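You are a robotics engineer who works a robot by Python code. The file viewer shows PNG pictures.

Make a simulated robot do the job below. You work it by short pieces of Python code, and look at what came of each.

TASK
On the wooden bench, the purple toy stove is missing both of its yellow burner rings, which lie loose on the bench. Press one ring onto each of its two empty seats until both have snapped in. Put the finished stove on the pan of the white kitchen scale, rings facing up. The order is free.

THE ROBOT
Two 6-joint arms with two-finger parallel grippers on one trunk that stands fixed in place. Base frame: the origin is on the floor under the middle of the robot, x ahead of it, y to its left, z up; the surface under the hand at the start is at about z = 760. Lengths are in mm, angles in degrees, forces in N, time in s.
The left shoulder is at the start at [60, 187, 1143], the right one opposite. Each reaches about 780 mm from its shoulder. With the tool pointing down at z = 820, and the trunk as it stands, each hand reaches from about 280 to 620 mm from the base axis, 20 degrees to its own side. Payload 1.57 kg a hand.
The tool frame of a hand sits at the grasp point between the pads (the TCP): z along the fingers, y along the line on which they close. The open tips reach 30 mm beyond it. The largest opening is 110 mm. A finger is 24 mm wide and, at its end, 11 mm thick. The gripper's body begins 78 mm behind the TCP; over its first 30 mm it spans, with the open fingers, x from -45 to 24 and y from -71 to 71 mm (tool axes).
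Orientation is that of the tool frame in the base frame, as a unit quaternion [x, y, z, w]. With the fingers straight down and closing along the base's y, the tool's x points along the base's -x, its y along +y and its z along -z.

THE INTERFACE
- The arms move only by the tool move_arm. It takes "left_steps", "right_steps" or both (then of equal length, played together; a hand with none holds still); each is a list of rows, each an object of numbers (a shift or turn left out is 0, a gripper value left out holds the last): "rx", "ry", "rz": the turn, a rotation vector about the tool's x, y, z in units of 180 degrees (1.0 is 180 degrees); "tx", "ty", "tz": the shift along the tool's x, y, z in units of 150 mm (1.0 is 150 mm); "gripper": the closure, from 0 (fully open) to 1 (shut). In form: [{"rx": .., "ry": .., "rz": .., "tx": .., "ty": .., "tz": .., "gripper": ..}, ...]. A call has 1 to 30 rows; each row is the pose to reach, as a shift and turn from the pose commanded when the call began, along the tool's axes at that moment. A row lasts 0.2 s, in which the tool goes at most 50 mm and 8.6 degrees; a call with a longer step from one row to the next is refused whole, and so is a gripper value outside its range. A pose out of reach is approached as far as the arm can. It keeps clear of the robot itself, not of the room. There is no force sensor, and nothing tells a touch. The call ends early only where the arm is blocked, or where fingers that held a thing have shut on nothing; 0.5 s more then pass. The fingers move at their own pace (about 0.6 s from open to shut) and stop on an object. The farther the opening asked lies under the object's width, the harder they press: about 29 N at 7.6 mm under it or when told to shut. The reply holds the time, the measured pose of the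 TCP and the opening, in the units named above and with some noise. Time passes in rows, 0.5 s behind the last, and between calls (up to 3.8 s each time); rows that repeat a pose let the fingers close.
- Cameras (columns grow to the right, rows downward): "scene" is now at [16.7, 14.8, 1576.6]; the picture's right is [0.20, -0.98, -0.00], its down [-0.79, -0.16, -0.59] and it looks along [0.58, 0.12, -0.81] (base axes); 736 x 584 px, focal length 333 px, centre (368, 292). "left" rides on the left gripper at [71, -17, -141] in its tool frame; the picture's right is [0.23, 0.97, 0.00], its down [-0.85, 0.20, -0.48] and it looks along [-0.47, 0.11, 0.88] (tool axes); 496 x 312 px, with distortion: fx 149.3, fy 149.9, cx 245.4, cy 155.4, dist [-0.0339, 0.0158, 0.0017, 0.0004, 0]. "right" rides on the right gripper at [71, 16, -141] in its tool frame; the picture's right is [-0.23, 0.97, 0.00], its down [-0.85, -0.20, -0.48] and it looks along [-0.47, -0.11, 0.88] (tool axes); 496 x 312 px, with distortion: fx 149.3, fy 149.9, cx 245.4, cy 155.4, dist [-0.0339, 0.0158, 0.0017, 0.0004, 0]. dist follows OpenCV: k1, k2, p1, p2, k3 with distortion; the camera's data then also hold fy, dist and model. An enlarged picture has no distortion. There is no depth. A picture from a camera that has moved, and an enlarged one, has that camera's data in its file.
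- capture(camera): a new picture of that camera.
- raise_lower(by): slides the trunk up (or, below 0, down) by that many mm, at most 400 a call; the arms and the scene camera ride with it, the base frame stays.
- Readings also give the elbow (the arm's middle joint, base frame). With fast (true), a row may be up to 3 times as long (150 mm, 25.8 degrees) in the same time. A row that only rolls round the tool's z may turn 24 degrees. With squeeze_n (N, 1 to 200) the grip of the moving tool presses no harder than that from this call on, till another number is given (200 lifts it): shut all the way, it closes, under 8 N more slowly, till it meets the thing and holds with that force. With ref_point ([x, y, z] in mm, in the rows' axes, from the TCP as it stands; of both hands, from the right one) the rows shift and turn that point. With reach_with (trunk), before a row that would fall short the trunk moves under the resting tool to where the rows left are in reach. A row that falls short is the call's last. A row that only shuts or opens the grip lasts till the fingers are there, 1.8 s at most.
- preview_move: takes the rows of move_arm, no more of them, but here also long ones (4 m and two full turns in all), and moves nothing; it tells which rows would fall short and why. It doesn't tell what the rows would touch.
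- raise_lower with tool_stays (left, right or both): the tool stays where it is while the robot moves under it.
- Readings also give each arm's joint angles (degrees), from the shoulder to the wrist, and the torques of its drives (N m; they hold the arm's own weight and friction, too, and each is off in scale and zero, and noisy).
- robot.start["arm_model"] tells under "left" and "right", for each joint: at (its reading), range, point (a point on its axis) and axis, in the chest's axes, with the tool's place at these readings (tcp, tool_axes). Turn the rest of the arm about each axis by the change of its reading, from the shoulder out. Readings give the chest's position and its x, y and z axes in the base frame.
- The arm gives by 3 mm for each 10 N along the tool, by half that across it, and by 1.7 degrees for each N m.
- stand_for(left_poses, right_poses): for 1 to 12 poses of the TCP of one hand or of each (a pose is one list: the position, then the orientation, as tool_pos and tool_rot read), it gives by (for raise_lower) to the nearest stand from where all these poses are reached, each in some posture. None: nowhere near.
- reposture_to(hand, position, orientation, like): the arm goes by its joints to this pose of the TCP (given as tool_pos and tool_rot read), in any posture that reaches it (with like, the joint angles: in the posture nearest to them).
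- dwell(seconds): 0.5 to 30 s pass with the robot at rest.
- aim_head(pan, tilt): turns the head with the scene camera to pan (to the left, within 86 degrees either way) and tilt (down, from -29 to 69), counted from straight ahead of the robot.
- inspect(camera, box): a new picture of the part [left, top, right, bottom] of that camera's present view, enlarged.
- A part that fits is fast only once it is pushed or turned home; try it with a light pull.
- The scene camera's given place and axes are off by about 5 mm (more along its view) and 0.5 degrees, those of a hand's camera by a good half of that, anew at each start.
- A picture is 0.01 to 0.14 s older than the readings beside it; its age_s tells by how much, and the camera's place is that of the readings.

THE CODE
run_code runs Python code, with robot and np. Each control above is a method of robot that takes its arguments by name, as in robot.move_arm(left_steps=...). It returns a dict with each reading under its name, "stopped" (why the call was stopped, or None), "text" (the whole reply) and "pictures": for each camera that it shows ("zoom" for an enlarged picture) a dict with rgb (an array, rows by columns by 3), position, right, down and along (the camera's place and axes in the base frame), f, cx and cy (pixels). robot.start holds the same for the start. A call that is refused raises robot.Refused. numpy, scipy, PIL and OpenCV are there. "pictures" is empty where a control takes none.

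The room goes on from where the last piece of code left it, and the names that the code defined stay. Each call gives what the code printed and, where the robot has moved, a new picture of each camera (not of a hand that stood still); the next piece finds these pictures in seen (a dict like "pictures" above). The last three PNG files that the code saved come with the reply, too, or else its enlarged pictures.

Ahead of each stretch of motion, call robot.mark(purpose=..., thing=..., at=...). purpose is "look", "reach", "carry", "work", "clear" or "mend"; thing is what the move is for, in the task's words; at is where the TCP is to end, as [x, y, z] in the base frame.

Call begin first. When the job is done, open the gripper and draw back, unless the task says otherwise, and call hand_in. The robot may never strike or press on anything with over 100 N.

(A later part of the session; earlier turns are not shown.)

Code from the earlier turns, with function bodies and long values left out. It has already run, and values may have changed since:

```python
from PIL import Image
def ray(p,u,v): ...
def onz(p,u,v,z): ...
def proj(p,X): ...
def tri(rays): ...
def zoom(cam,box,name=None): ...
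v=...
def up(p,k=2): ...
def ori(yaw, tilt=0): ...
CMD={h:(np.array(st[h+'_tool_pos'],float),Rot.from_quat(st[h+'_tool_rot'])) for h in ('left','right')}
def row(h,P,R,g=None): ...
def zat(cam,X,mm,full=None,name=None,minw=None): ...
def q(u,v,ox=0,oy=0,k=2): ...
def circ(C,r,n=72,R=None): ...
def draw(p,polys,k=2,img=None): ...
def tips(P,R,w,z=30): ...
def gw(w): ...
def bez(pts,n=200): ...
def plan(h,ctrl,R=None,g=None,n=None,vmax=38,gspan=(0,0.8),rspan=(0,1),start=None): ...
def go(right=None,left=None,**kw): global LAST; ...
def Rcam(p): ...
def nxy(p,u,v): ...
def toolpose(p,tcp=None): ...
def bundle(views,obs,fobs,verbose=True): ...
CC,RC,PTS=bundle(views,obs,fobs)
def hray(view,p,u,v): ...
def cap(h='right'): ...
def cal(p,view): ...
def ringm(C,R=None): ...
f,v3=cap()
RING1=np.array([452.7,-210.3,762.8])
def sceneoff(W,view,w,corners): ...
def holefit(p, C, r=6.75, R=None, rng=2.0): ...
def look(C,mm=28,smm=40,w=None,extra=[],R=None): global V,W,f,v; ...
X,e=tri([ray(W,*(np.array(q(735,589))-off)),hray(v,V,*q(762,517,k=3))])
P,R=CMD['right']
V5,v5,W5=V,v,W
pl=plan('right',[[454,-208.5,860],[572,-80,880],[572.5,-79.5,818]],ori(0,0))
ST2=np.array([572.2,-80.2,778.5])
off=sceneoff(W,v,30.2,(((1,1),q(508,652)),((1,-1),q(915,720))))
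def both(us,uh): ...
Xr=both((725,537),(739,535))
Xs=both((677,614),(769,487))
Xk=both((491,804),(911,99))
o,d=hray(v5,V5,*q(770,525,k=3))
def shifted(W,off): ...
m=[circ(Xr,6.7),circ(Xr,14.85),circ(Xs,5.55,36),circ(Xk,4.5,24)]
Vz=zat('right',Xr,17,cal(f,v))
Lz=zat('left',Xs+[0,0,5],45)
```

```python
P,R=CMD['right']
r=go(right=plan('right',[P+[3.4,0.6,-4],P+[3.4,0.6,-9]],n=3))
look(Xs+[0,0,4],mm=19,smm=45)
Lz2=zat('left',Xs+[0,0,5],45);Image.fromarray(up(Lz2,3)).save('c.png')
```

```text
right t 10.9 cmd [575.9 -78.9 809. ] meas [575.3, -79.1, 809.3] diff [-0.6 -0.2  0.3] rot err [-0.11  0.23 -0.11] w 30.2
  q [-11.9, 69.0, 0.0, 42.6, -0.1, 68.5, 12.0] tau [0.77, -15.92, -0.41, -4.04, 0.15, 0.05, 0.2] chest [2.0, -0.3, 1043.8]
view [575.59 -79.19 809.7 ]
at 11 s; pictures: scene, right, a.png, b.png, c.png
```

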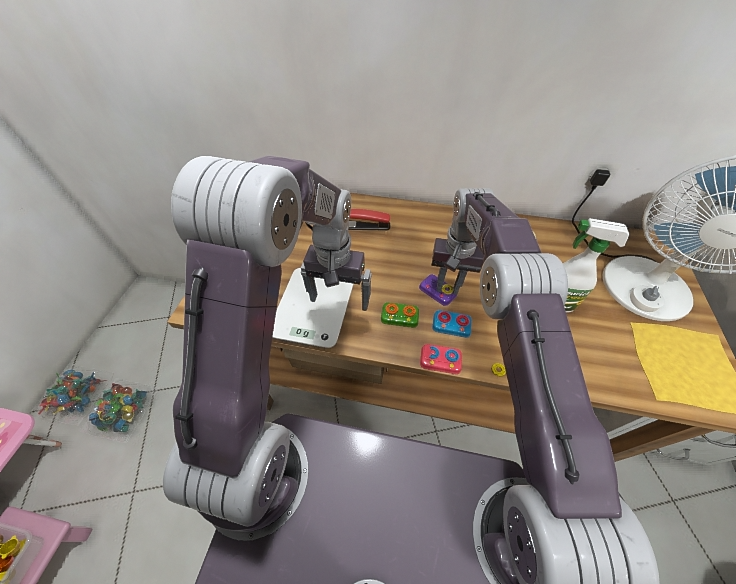

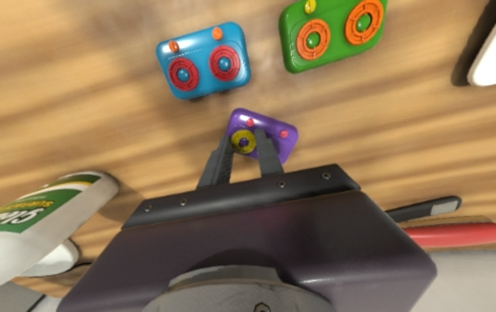

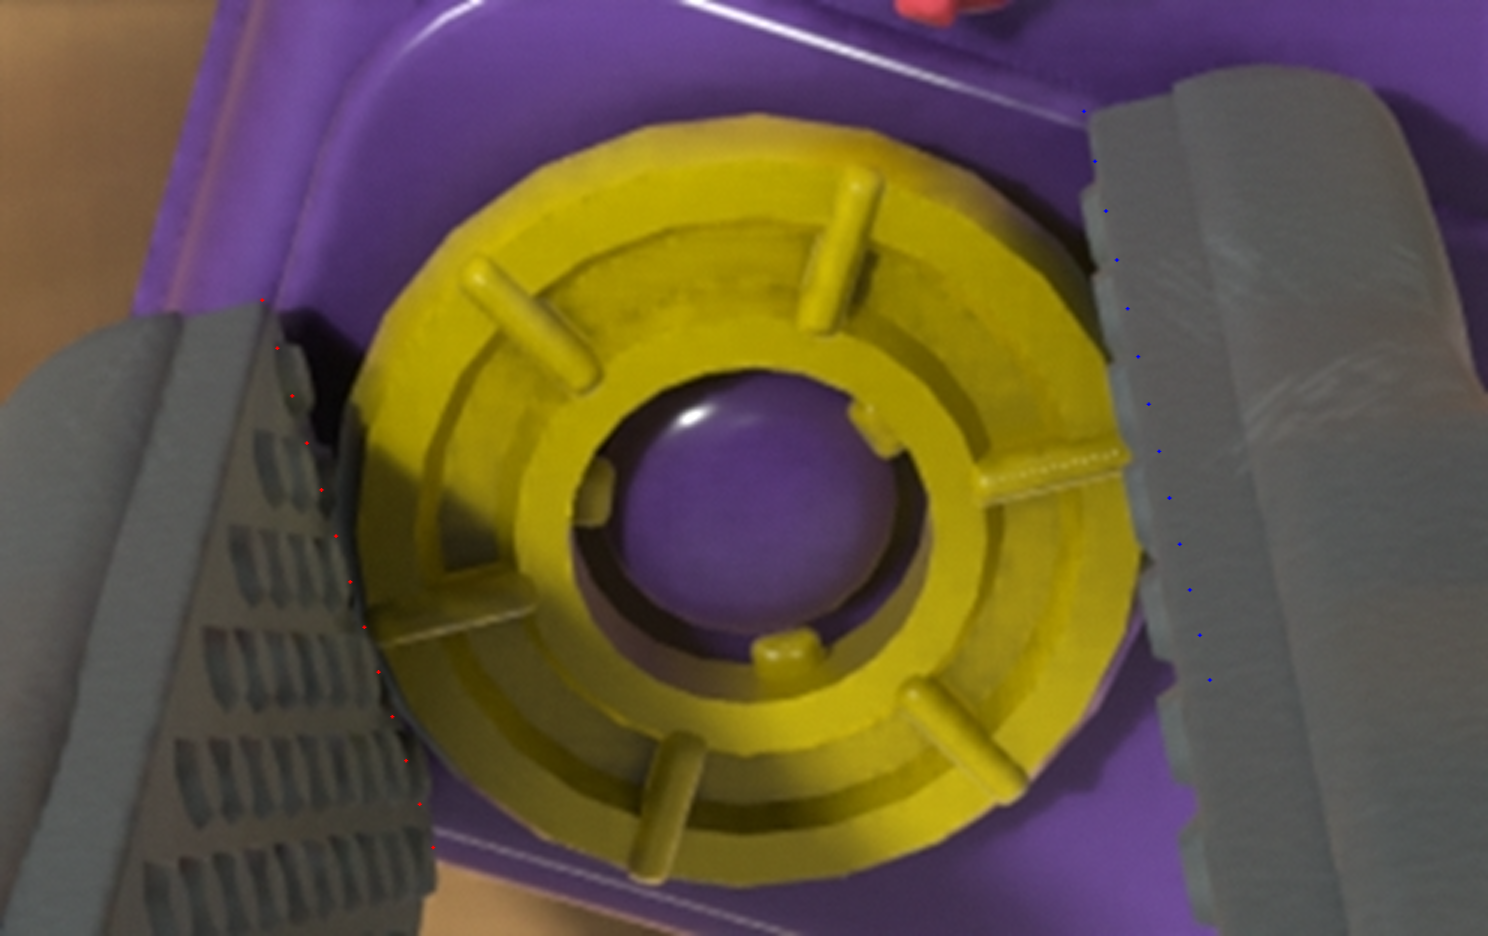

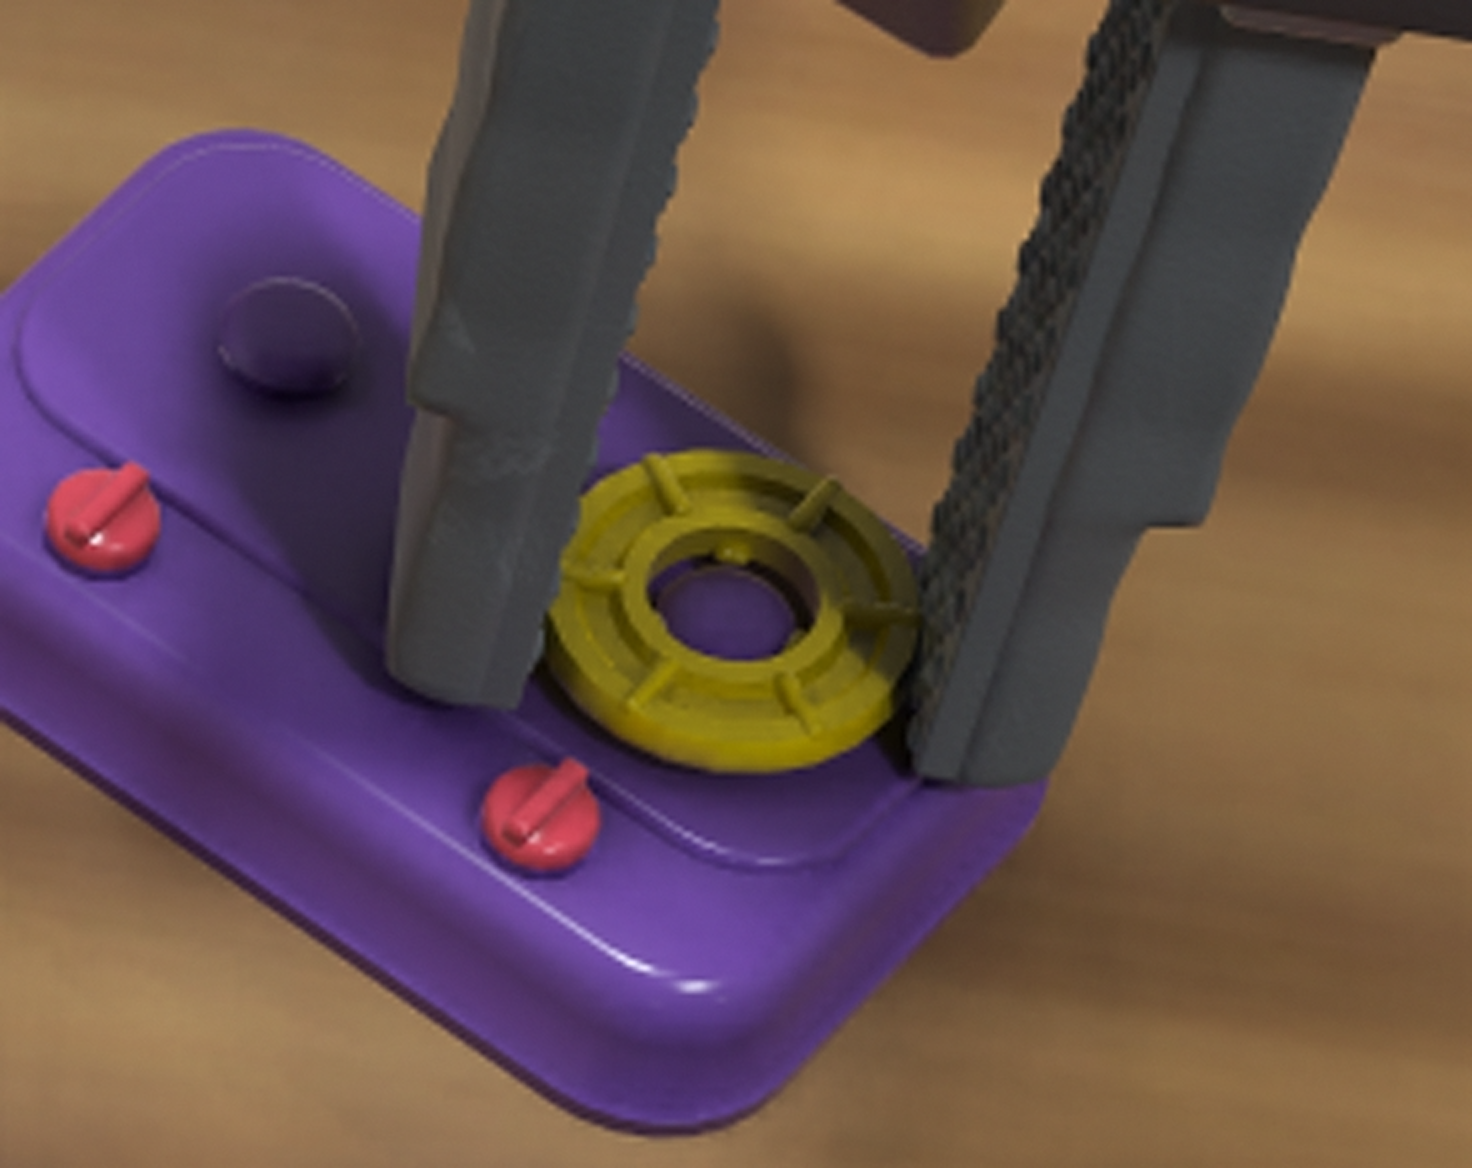

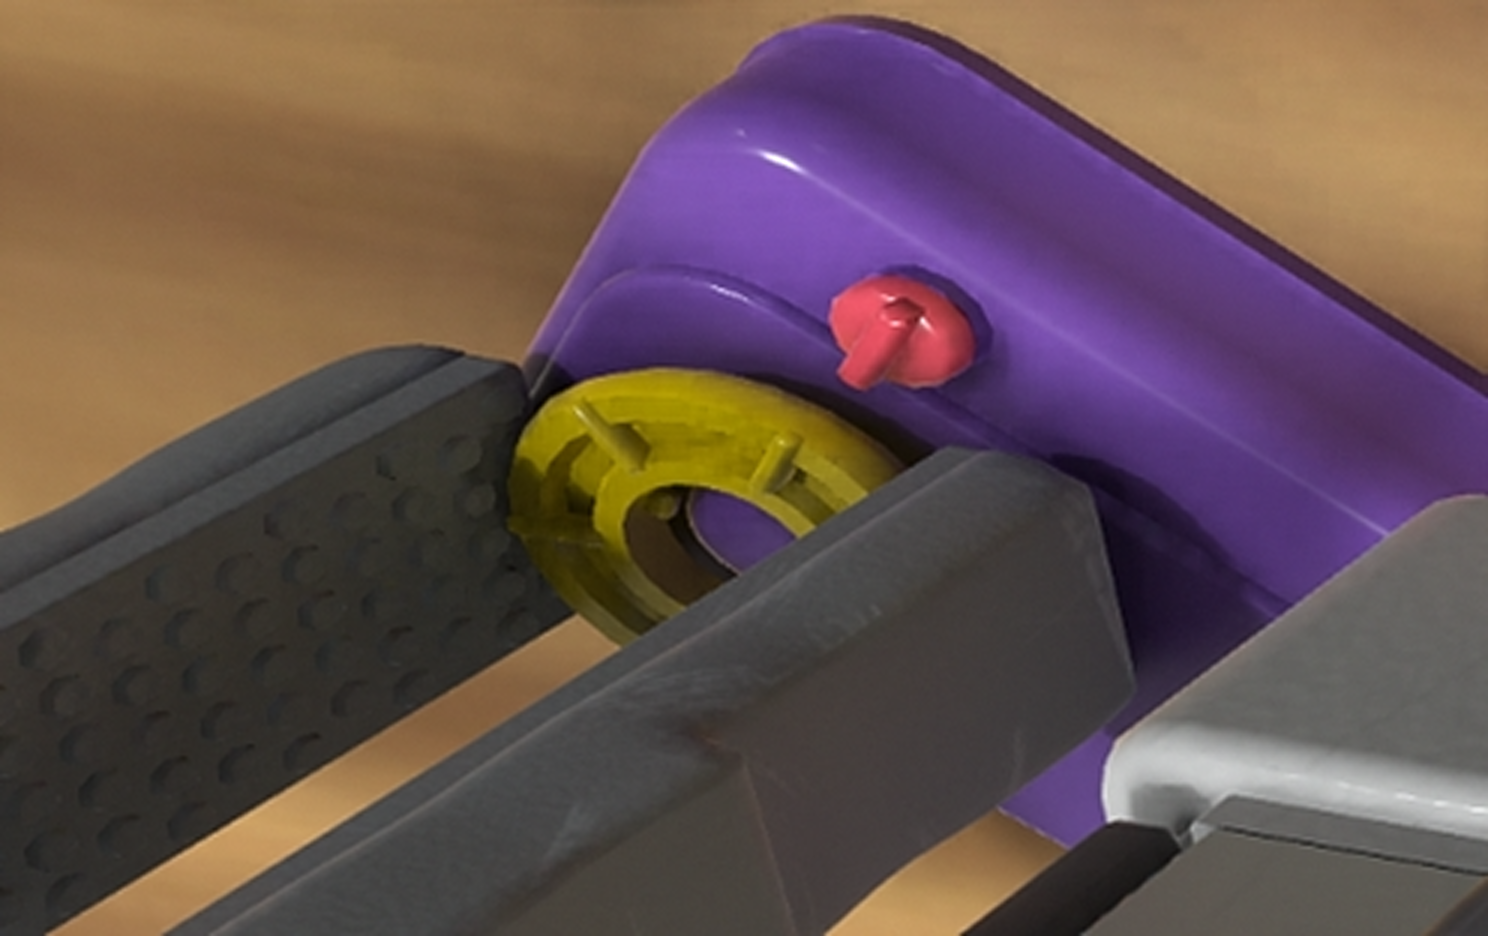

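```python
off=sceneoff(W,v,30.2,(((1,1),q(517,710)),((1,-1),q(920,776))))
Xr=both((733,594),(751,535));Xs=both((726,625),(758,503));d=Xs-Xr;print(d)
P,R=CMD['right'];PH=P.copy()
if np.hypot(d[0],d[1])<1.0:
    robot.mark(purpose='work',thing='press the first ring onto its seat',at=[575,-79,805])
    r=go(right=plan('right',[P+[d[0],d[1],-1.5],P+[d[0],d[1],-10]],n=5))
    look(Xs+[0,0,2],mm=19,smm=45)
    Lz2=zat('left',Xs+[0,0,5],45);Image.fromarray(up(Lz2,3)).save('c.png')
```

```text
offs [[10.3, 38.4], [14.8, 40.0]]
[574.97 -78.86 785.09] [0.06 0.06] in tool [ 0.53  0.41 24.61]
[575.99 -78.91 779.68] [0.1 0.1] in tool [-0.51  0.38 30.02]
[ 1.01939218 -0.05163378 -5.40968611]
at 11 s; pictures: none, as the robot has not moved
```

```python
Lz3=zat('left',Xr+[-2,-2,0],20)
uv=(proj(Lz2,circ(Xr,6.75))+0.5)*3-0.5
offL=np.array([622-uv[:,0].min(),483-uv[:,1].min()])/3*Lz3['f']/Lz2['f'];print(offL)
m=[circ(Xr,6.75,48),circ(Xr,14.85),circ(Xs,5.55,36),circ(Xr-[0,0,4.2],6.75,36)]
Image.fromarray(draw(shifted(Lz3,offL),m,3)).save('c.png')
Image.fromarray(draw(cal(V,v),m,3)).save('a.png')
Wz=zat('scene',Xr+[-3,-3,0],20)
Image.fromarray(draw(shifted(Wz,off*Wz['f']/W['f']),m)).save('b.png')
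```

```text
[-29.69557614  21.15427756]
at 11 s; pictures: c.png, a.png, b.png
```

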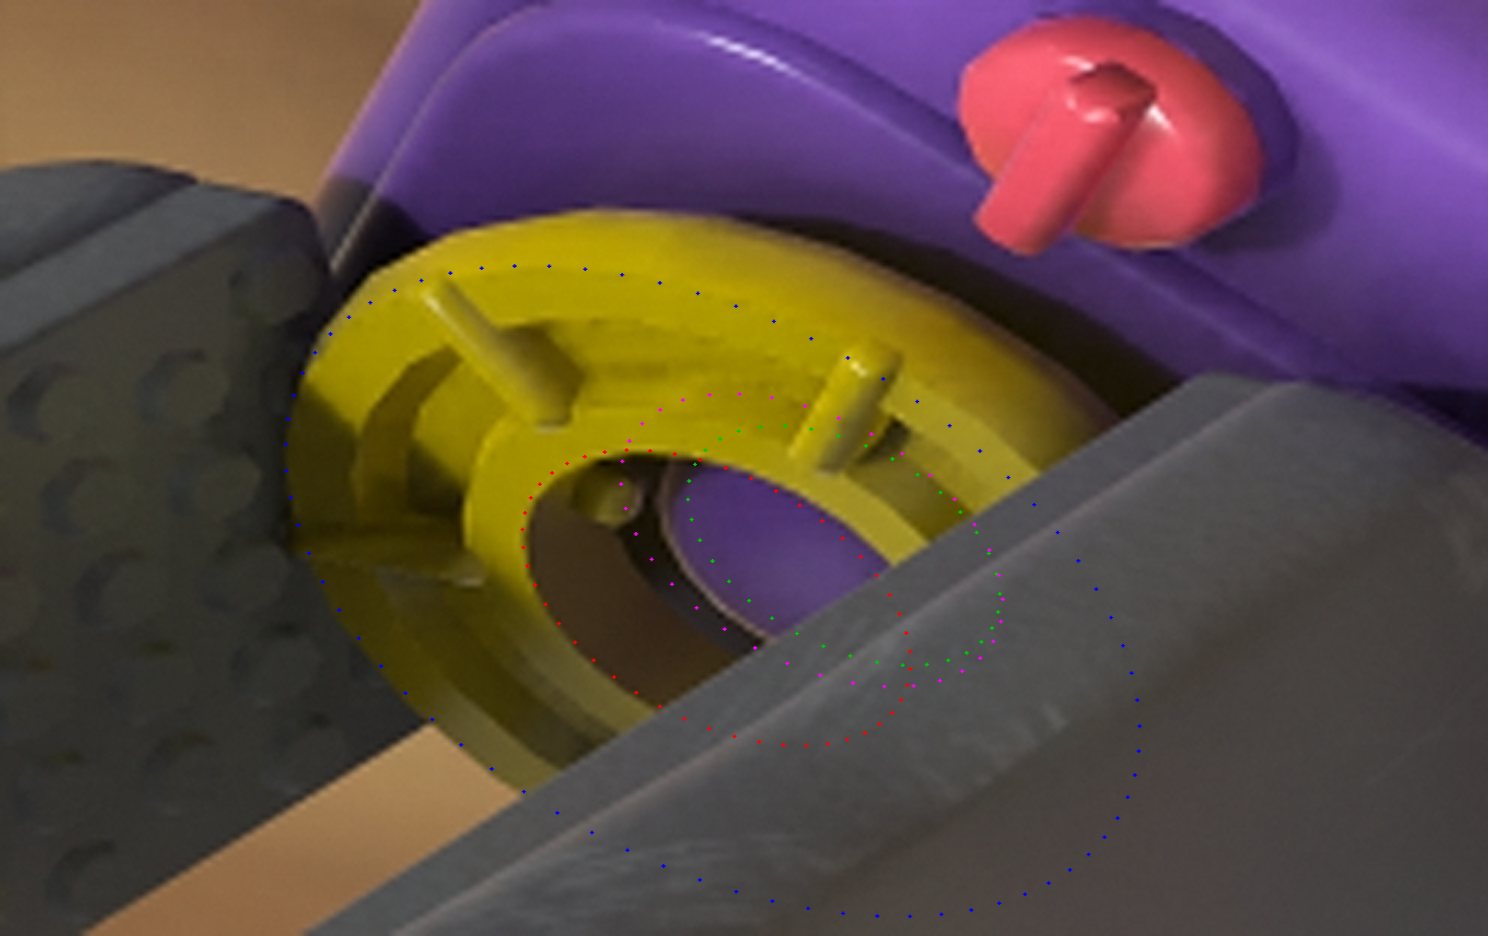

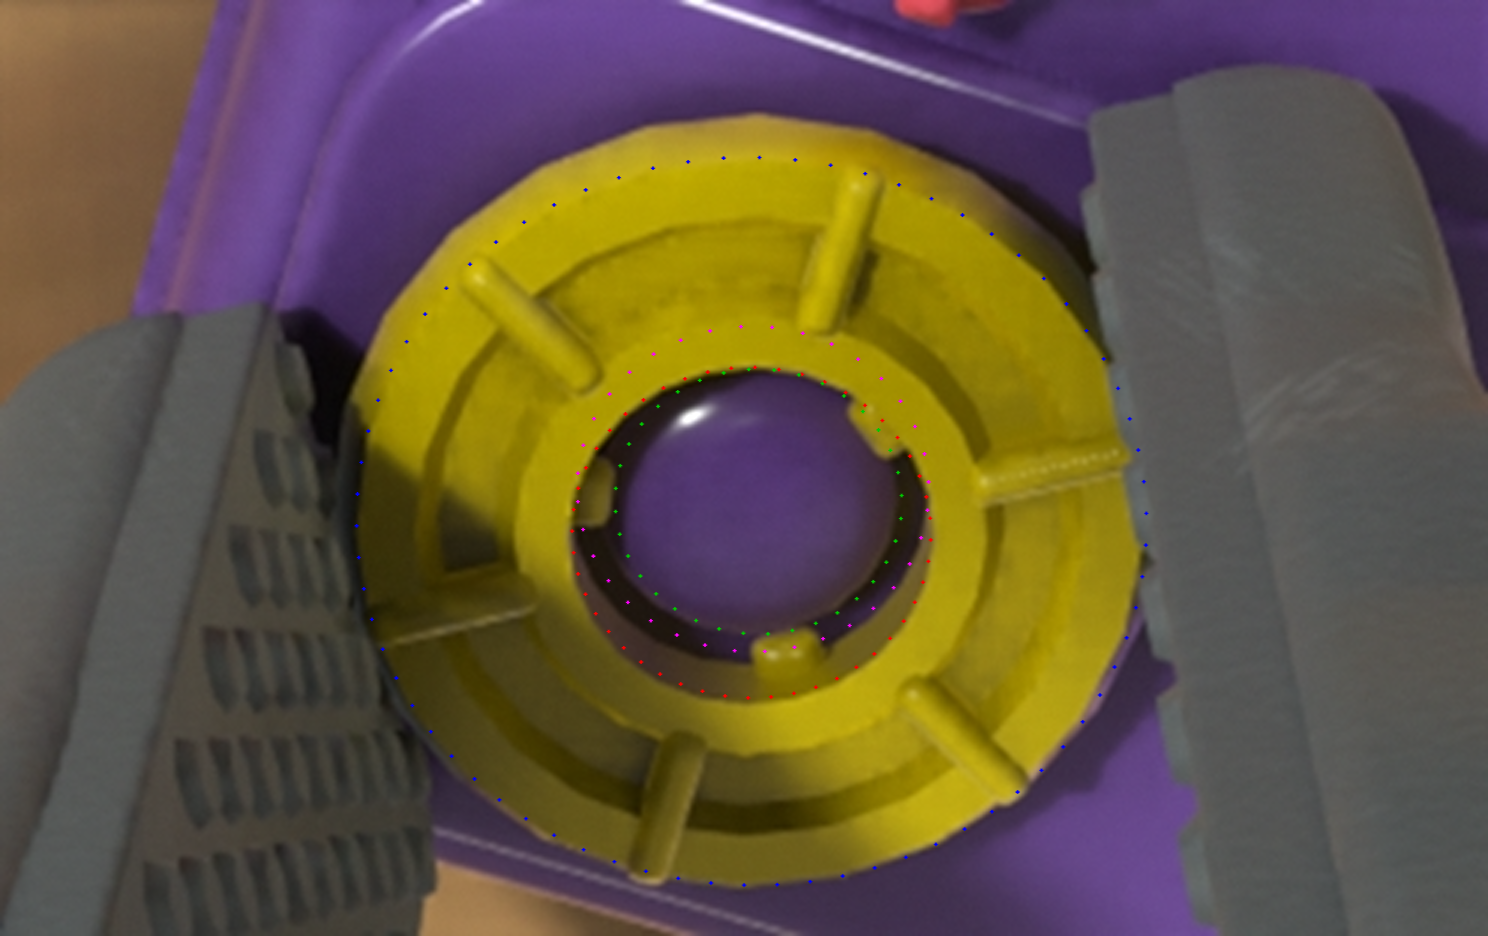

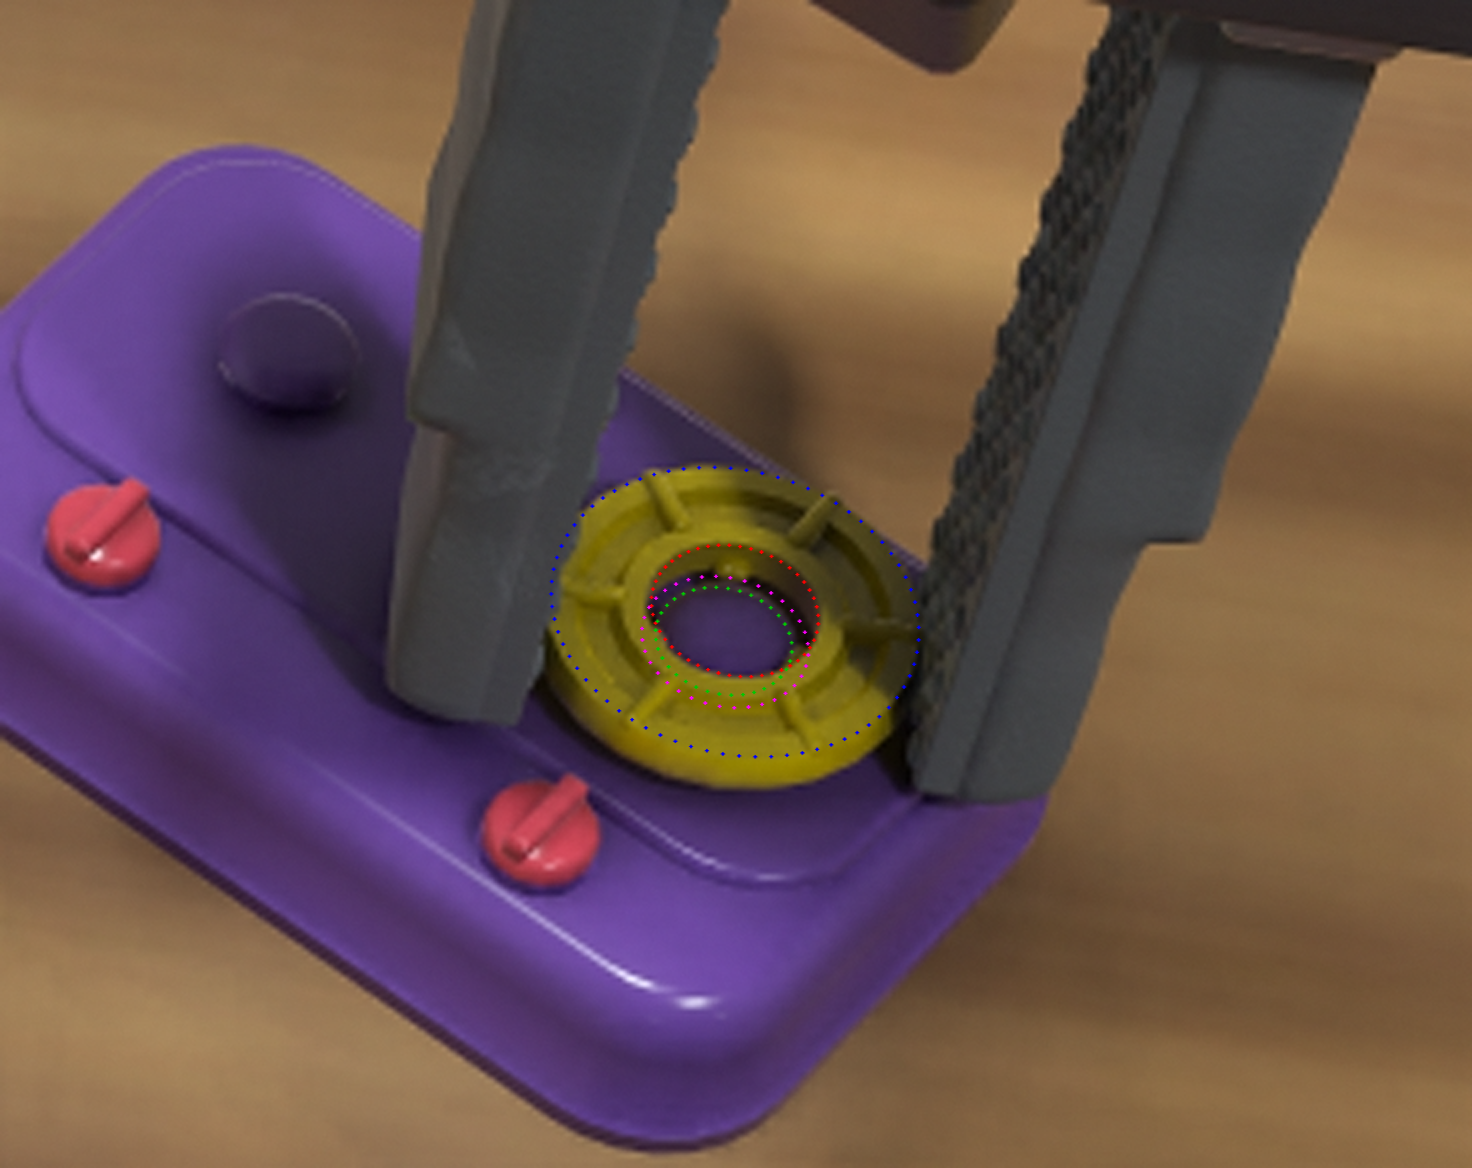

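```python
robot.mark(purpose='work',thing='press the first ring onto its seat',at=[576,-79,806])
P,R=CMD['right']
r=go(right=plan('right',[P+[0.4,0,-1.5],P+[0.4,0,-10]],n=5))
def look3(C,mm=19):
    global Lz
    look(C,mm=mm,smm=45)
    Lz=zat('left',np.array(C)+[-2,-2,0],28);Image.fromarray(up(Lz,3)).save('c.png')
look3(Xs+[0,0,2])
```

```text
right t 12.2 cmd [576.3 -78.9 799. ] meas [574.4, -79.4, 807.1] diff [-1.9 -0.5  8.1] rot err [-0.11 -0.11 -0.11] w 30.2
  q [-11.8, 69.7, 0.0, 41.7, -0.1, 68.4, 12.0] tau [-0.25, -6.91, -0.52, -0.79, 0.74, -0.34, 0.17] chest [-0.6, 0.0, 1042.2]
view [574.45 -79.97 806.71]
at 12 s; pictures: scene, a.png, b.png, c.png
```

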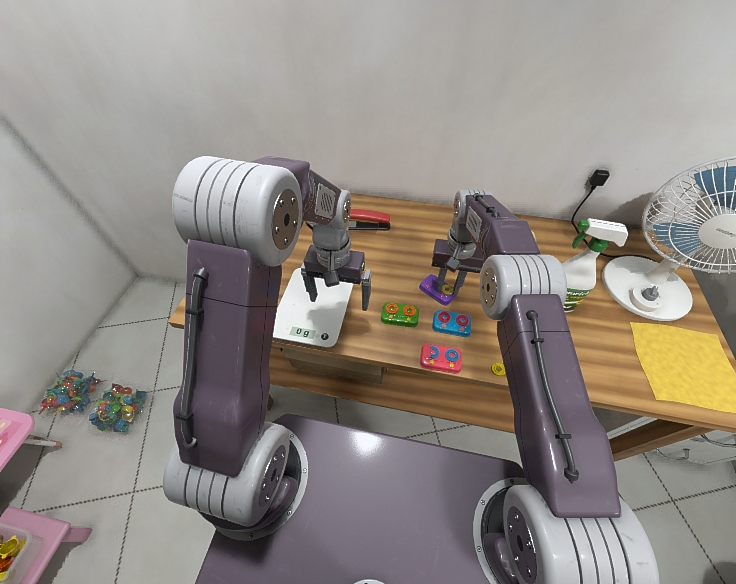

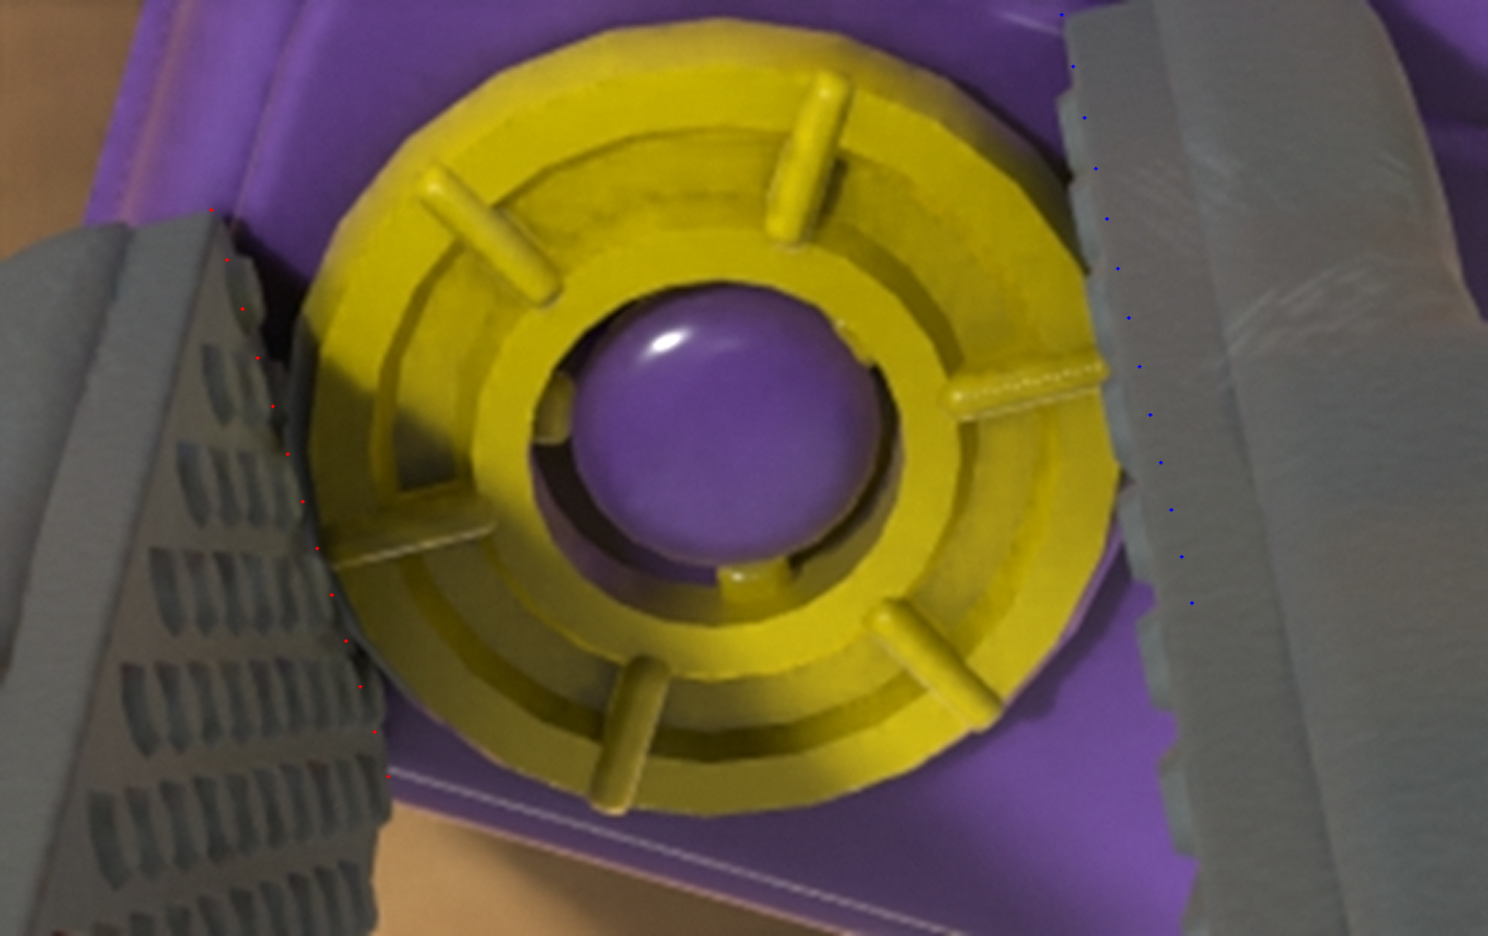

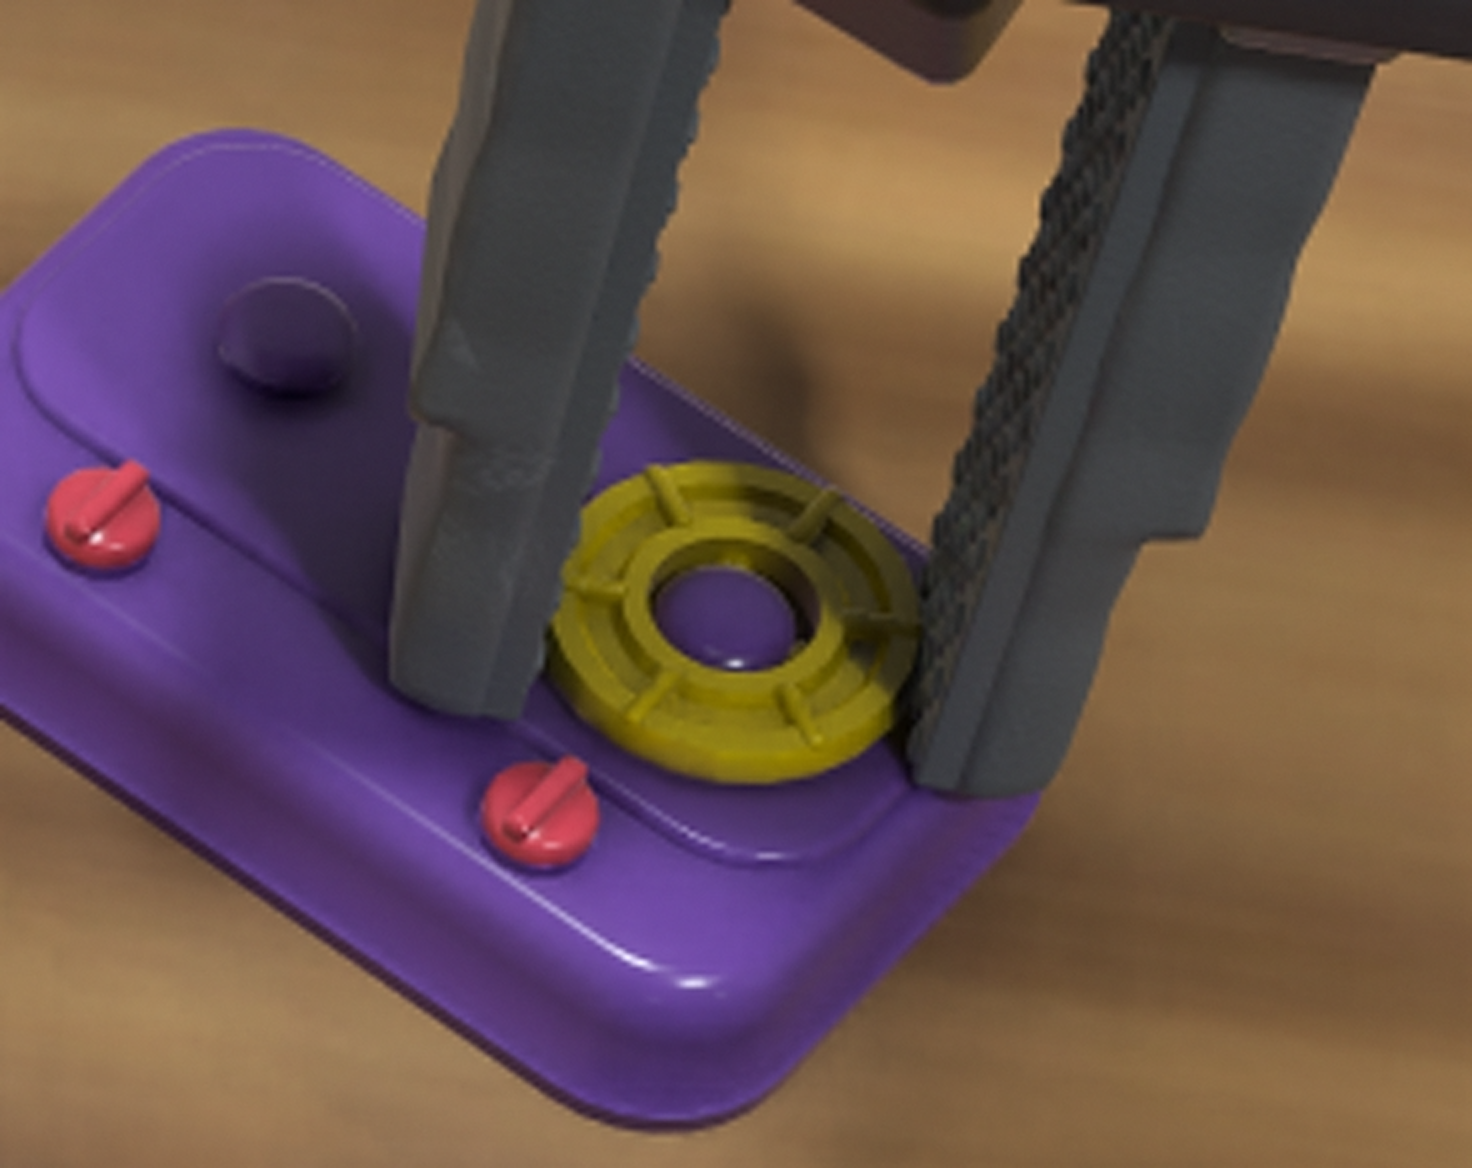

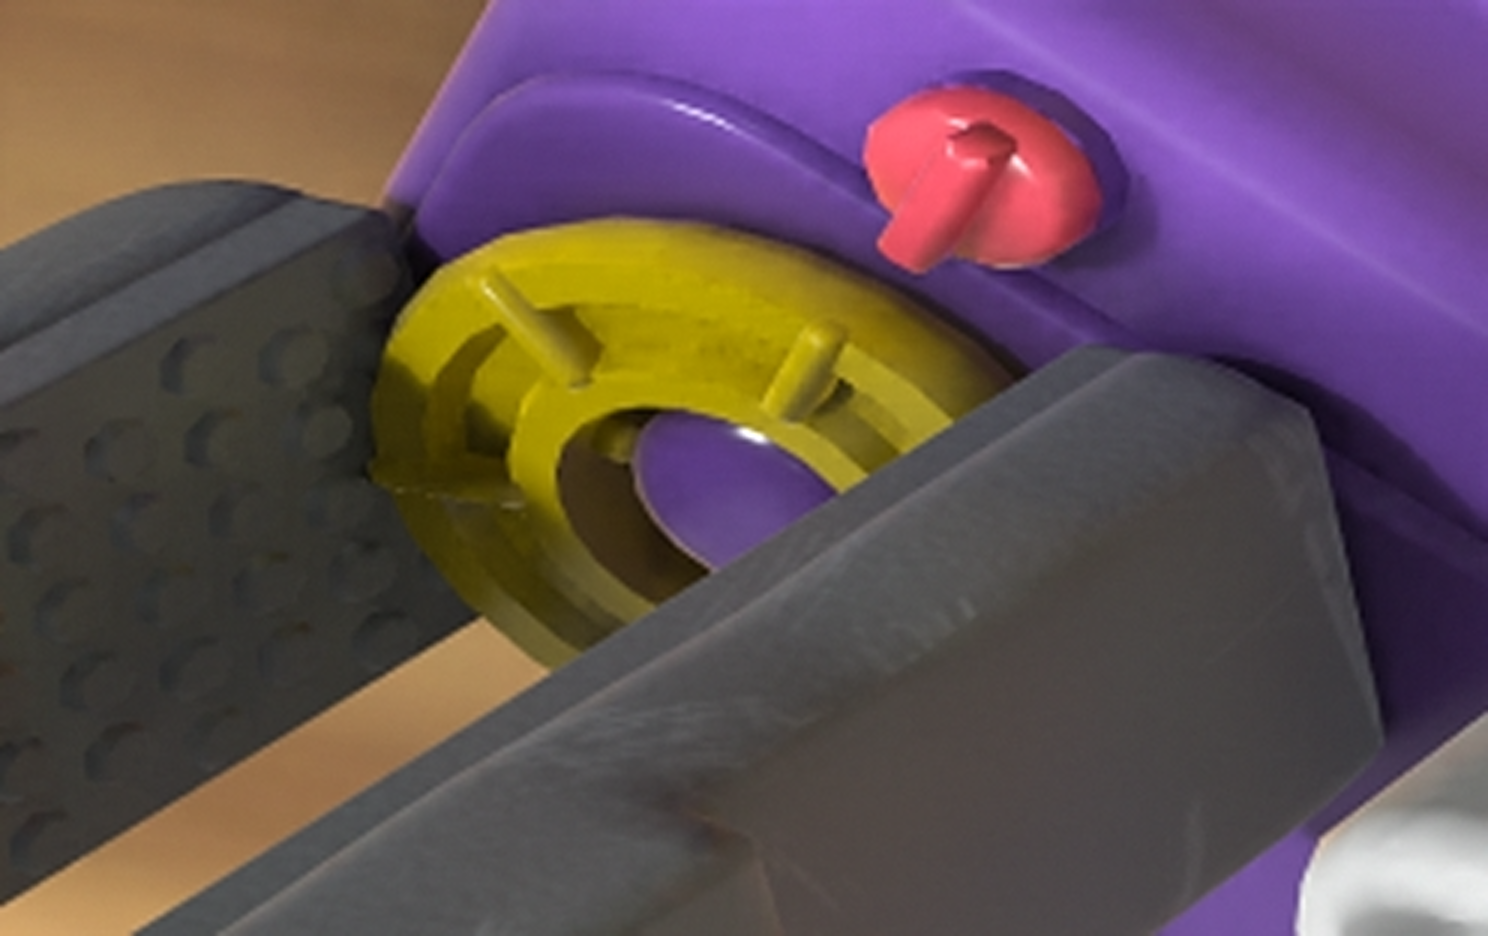

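```python
fc=cal(f,v)
A=zat('right',PTS['b2'],17,fc);B=zat('left',PTS['b2'],22);C_=zat('scene',PTS['b2']+[-3,-3,0],30)
Vk=zat('right',[565,-75,780],34,fc)
Image.fromarray(np.hstack([up(A),up(Vk)])).save('a.png');Image.fromarray(up(C_)).save('b.png');Image.fromarray(up(B,3)).save('c.png')
for p,X,k in ((B,PTS['b2'],3),(Lz,Xr,3),(C_,PTS['b2'],2),(W,Xr,2),(cal(V,v),Xr,3)):
    print((proj(p,X-[0,0,1])-proj(p,X))*k, (proj(p,circ(X,6.75)).min(0)-proj(p,circ(X,5.55)).min(0))*k)
```

```text
[[20.34402332 -5.84519286]] [-29.48812905 -26.25429988]
[[ 17.84391344 -11.07048626]] [-27.23030353 -20.81722307]
[[-2.36623678  6.9593517 ]] [-15.61427302 -12.96574205]
[[-2.31486157  7.43541534]] [-14.79674151 -11.5425358 ]
[[  0.21413889 -11.45249411]] [-33.4306939  -31.55331104]
at 12 s; pictures: a.png, b.png, c.png
```

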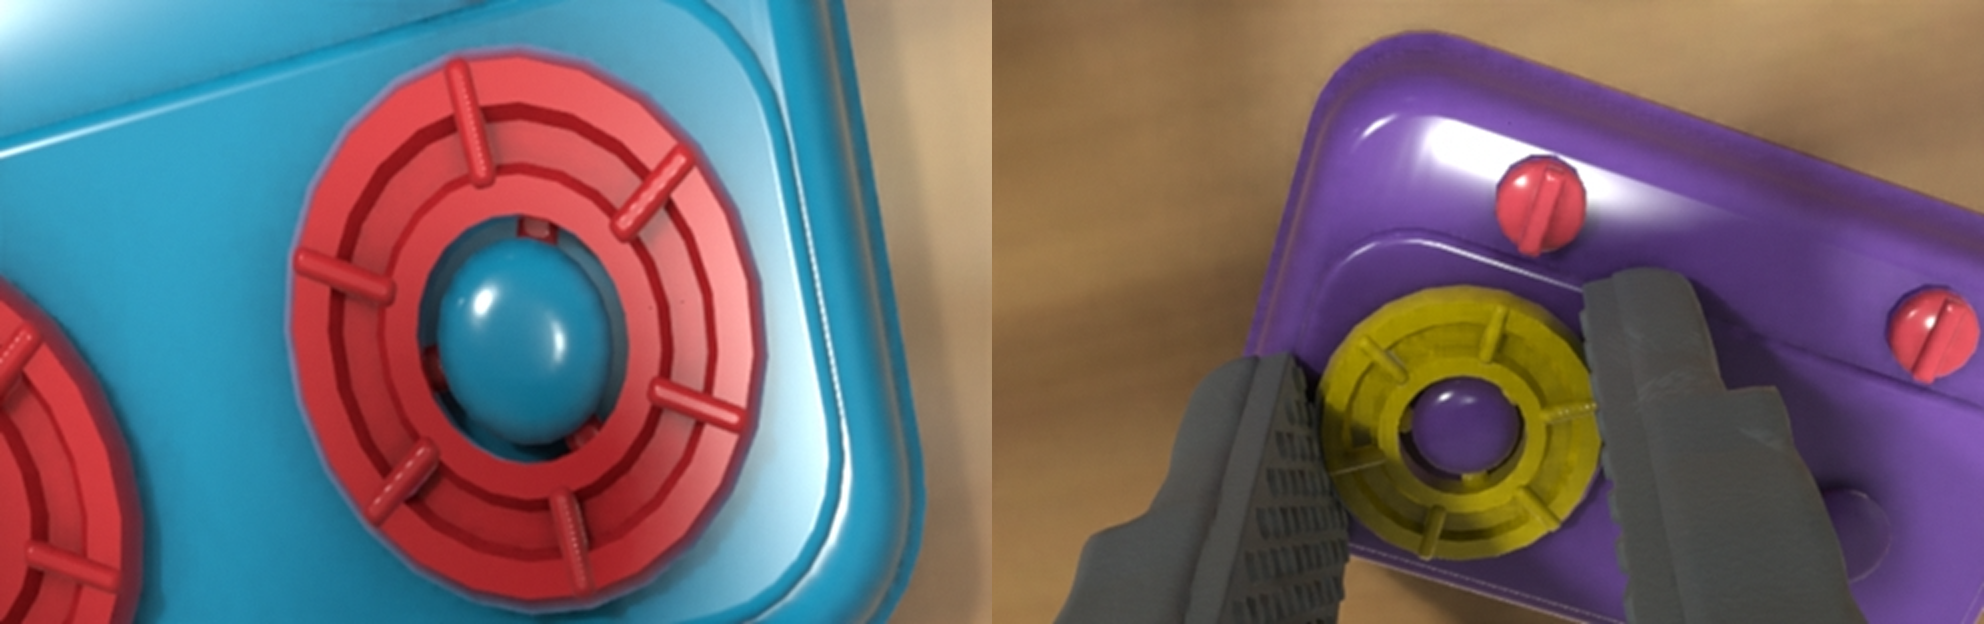

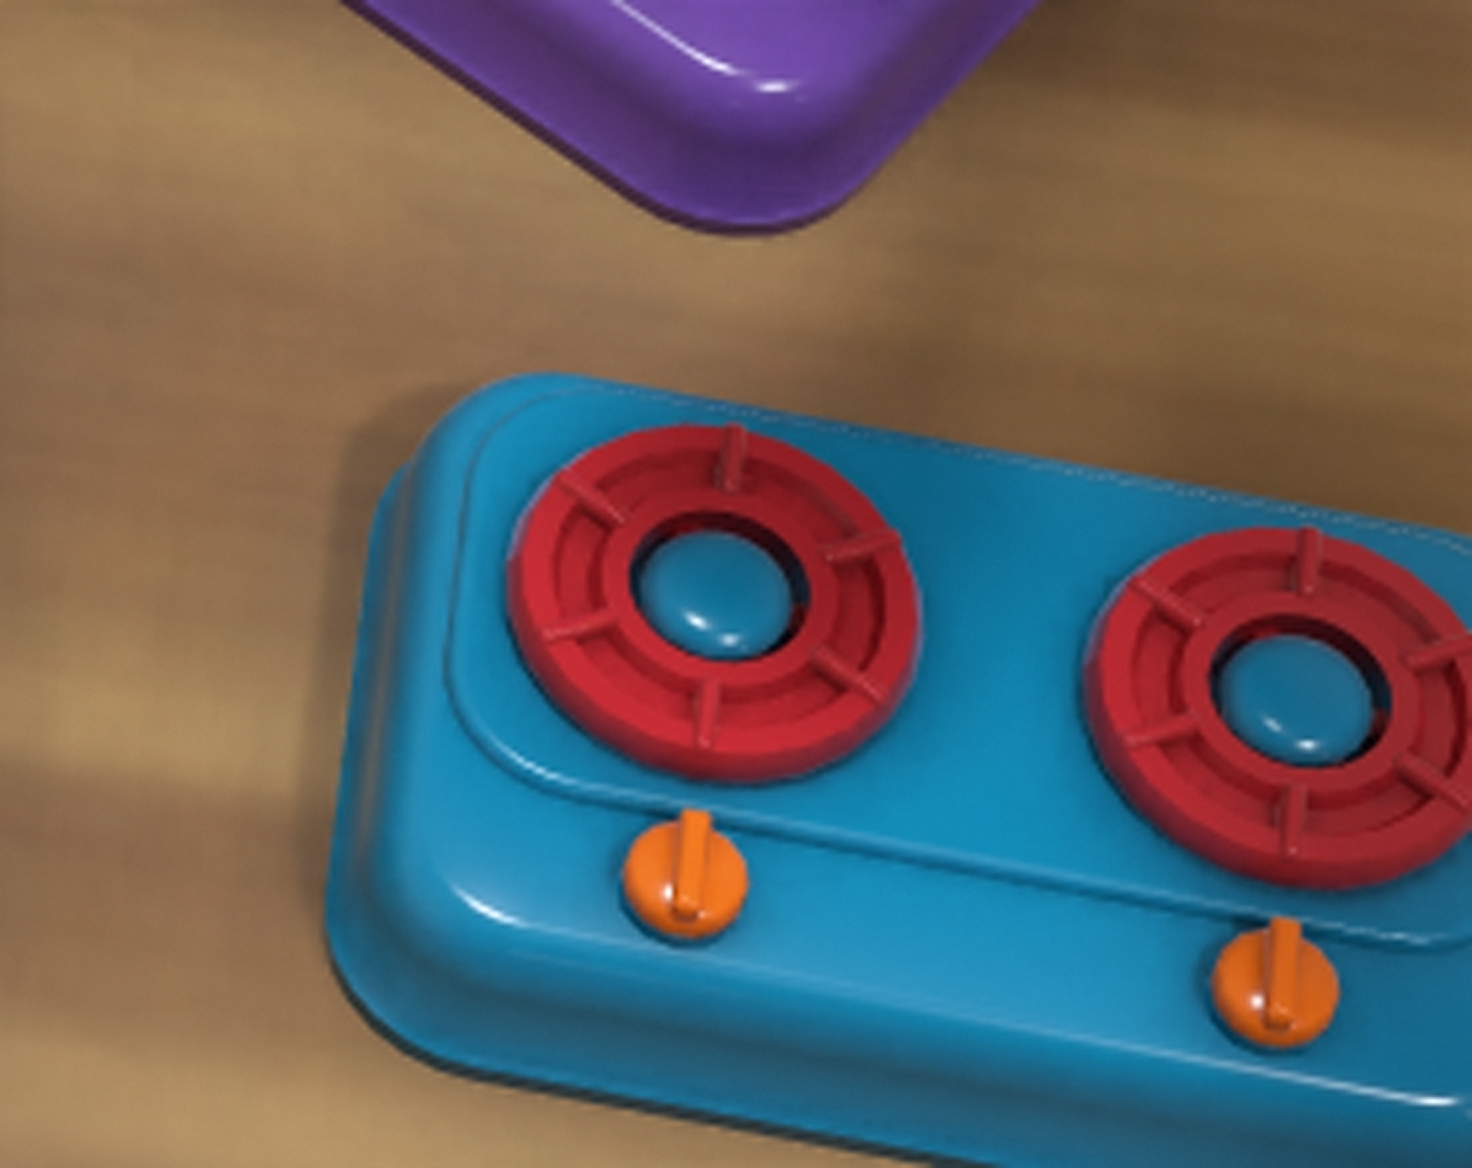

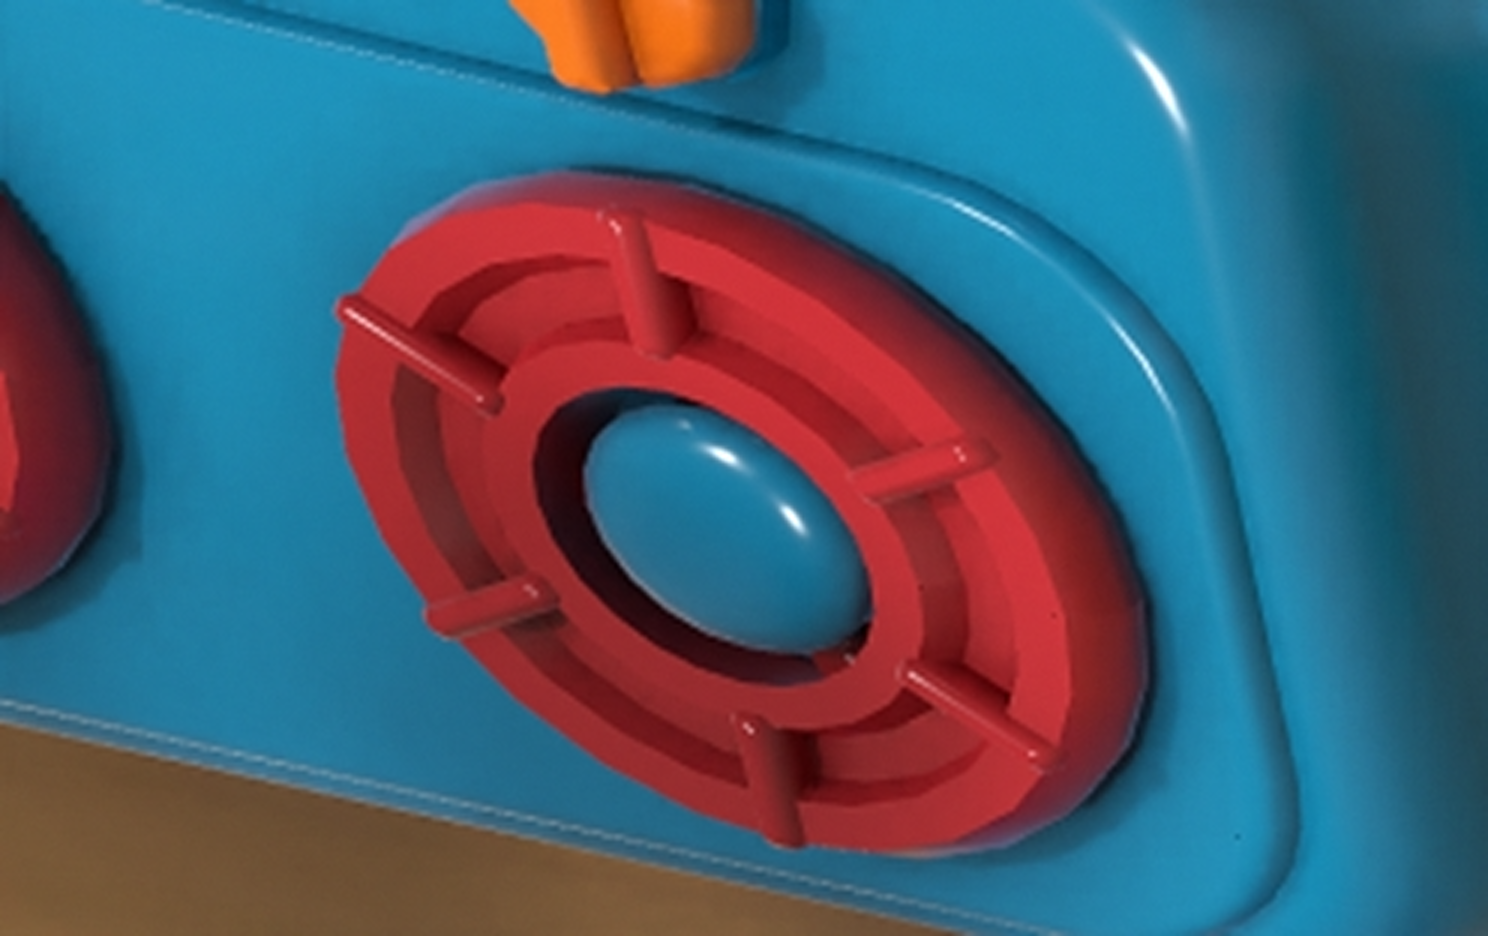

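```python
def intool(V,uv,x=0.36):
    d=RC.apply([*nxy(V,*q(*uv,k=3)),1]);return CC+d*(x-CC[0])/d[0]
print(intool(V,(717,453)))
P,R=CMD['right']
r=go(right=plan('right',[P+[0.3,0,-6]],n=3))
look3(Xs+[0,0,2])
```

```text
[ 0.36        0.35807756 25.02231671]
right t 13.0 cmd [576.6 -78.9 793. ] meas [574.4, -79.3, 807.0] diff [-2.2 -0.4 14. ] rot err [-0.11 -0.23 -0.11] w 30.2
  q [-11.7, 70.4, 0.0, 40.6, -0.1, 69.0, 11.8] tau [0.07, -0.95, -0.63, 1.1, 0.52, -0.98, 0.14] chest [-1.8, 0.4, 1042.4]
view [574.46 -79.87 806.58]
at 13 s; pictures: scene, a.png, b.png, c.png
```

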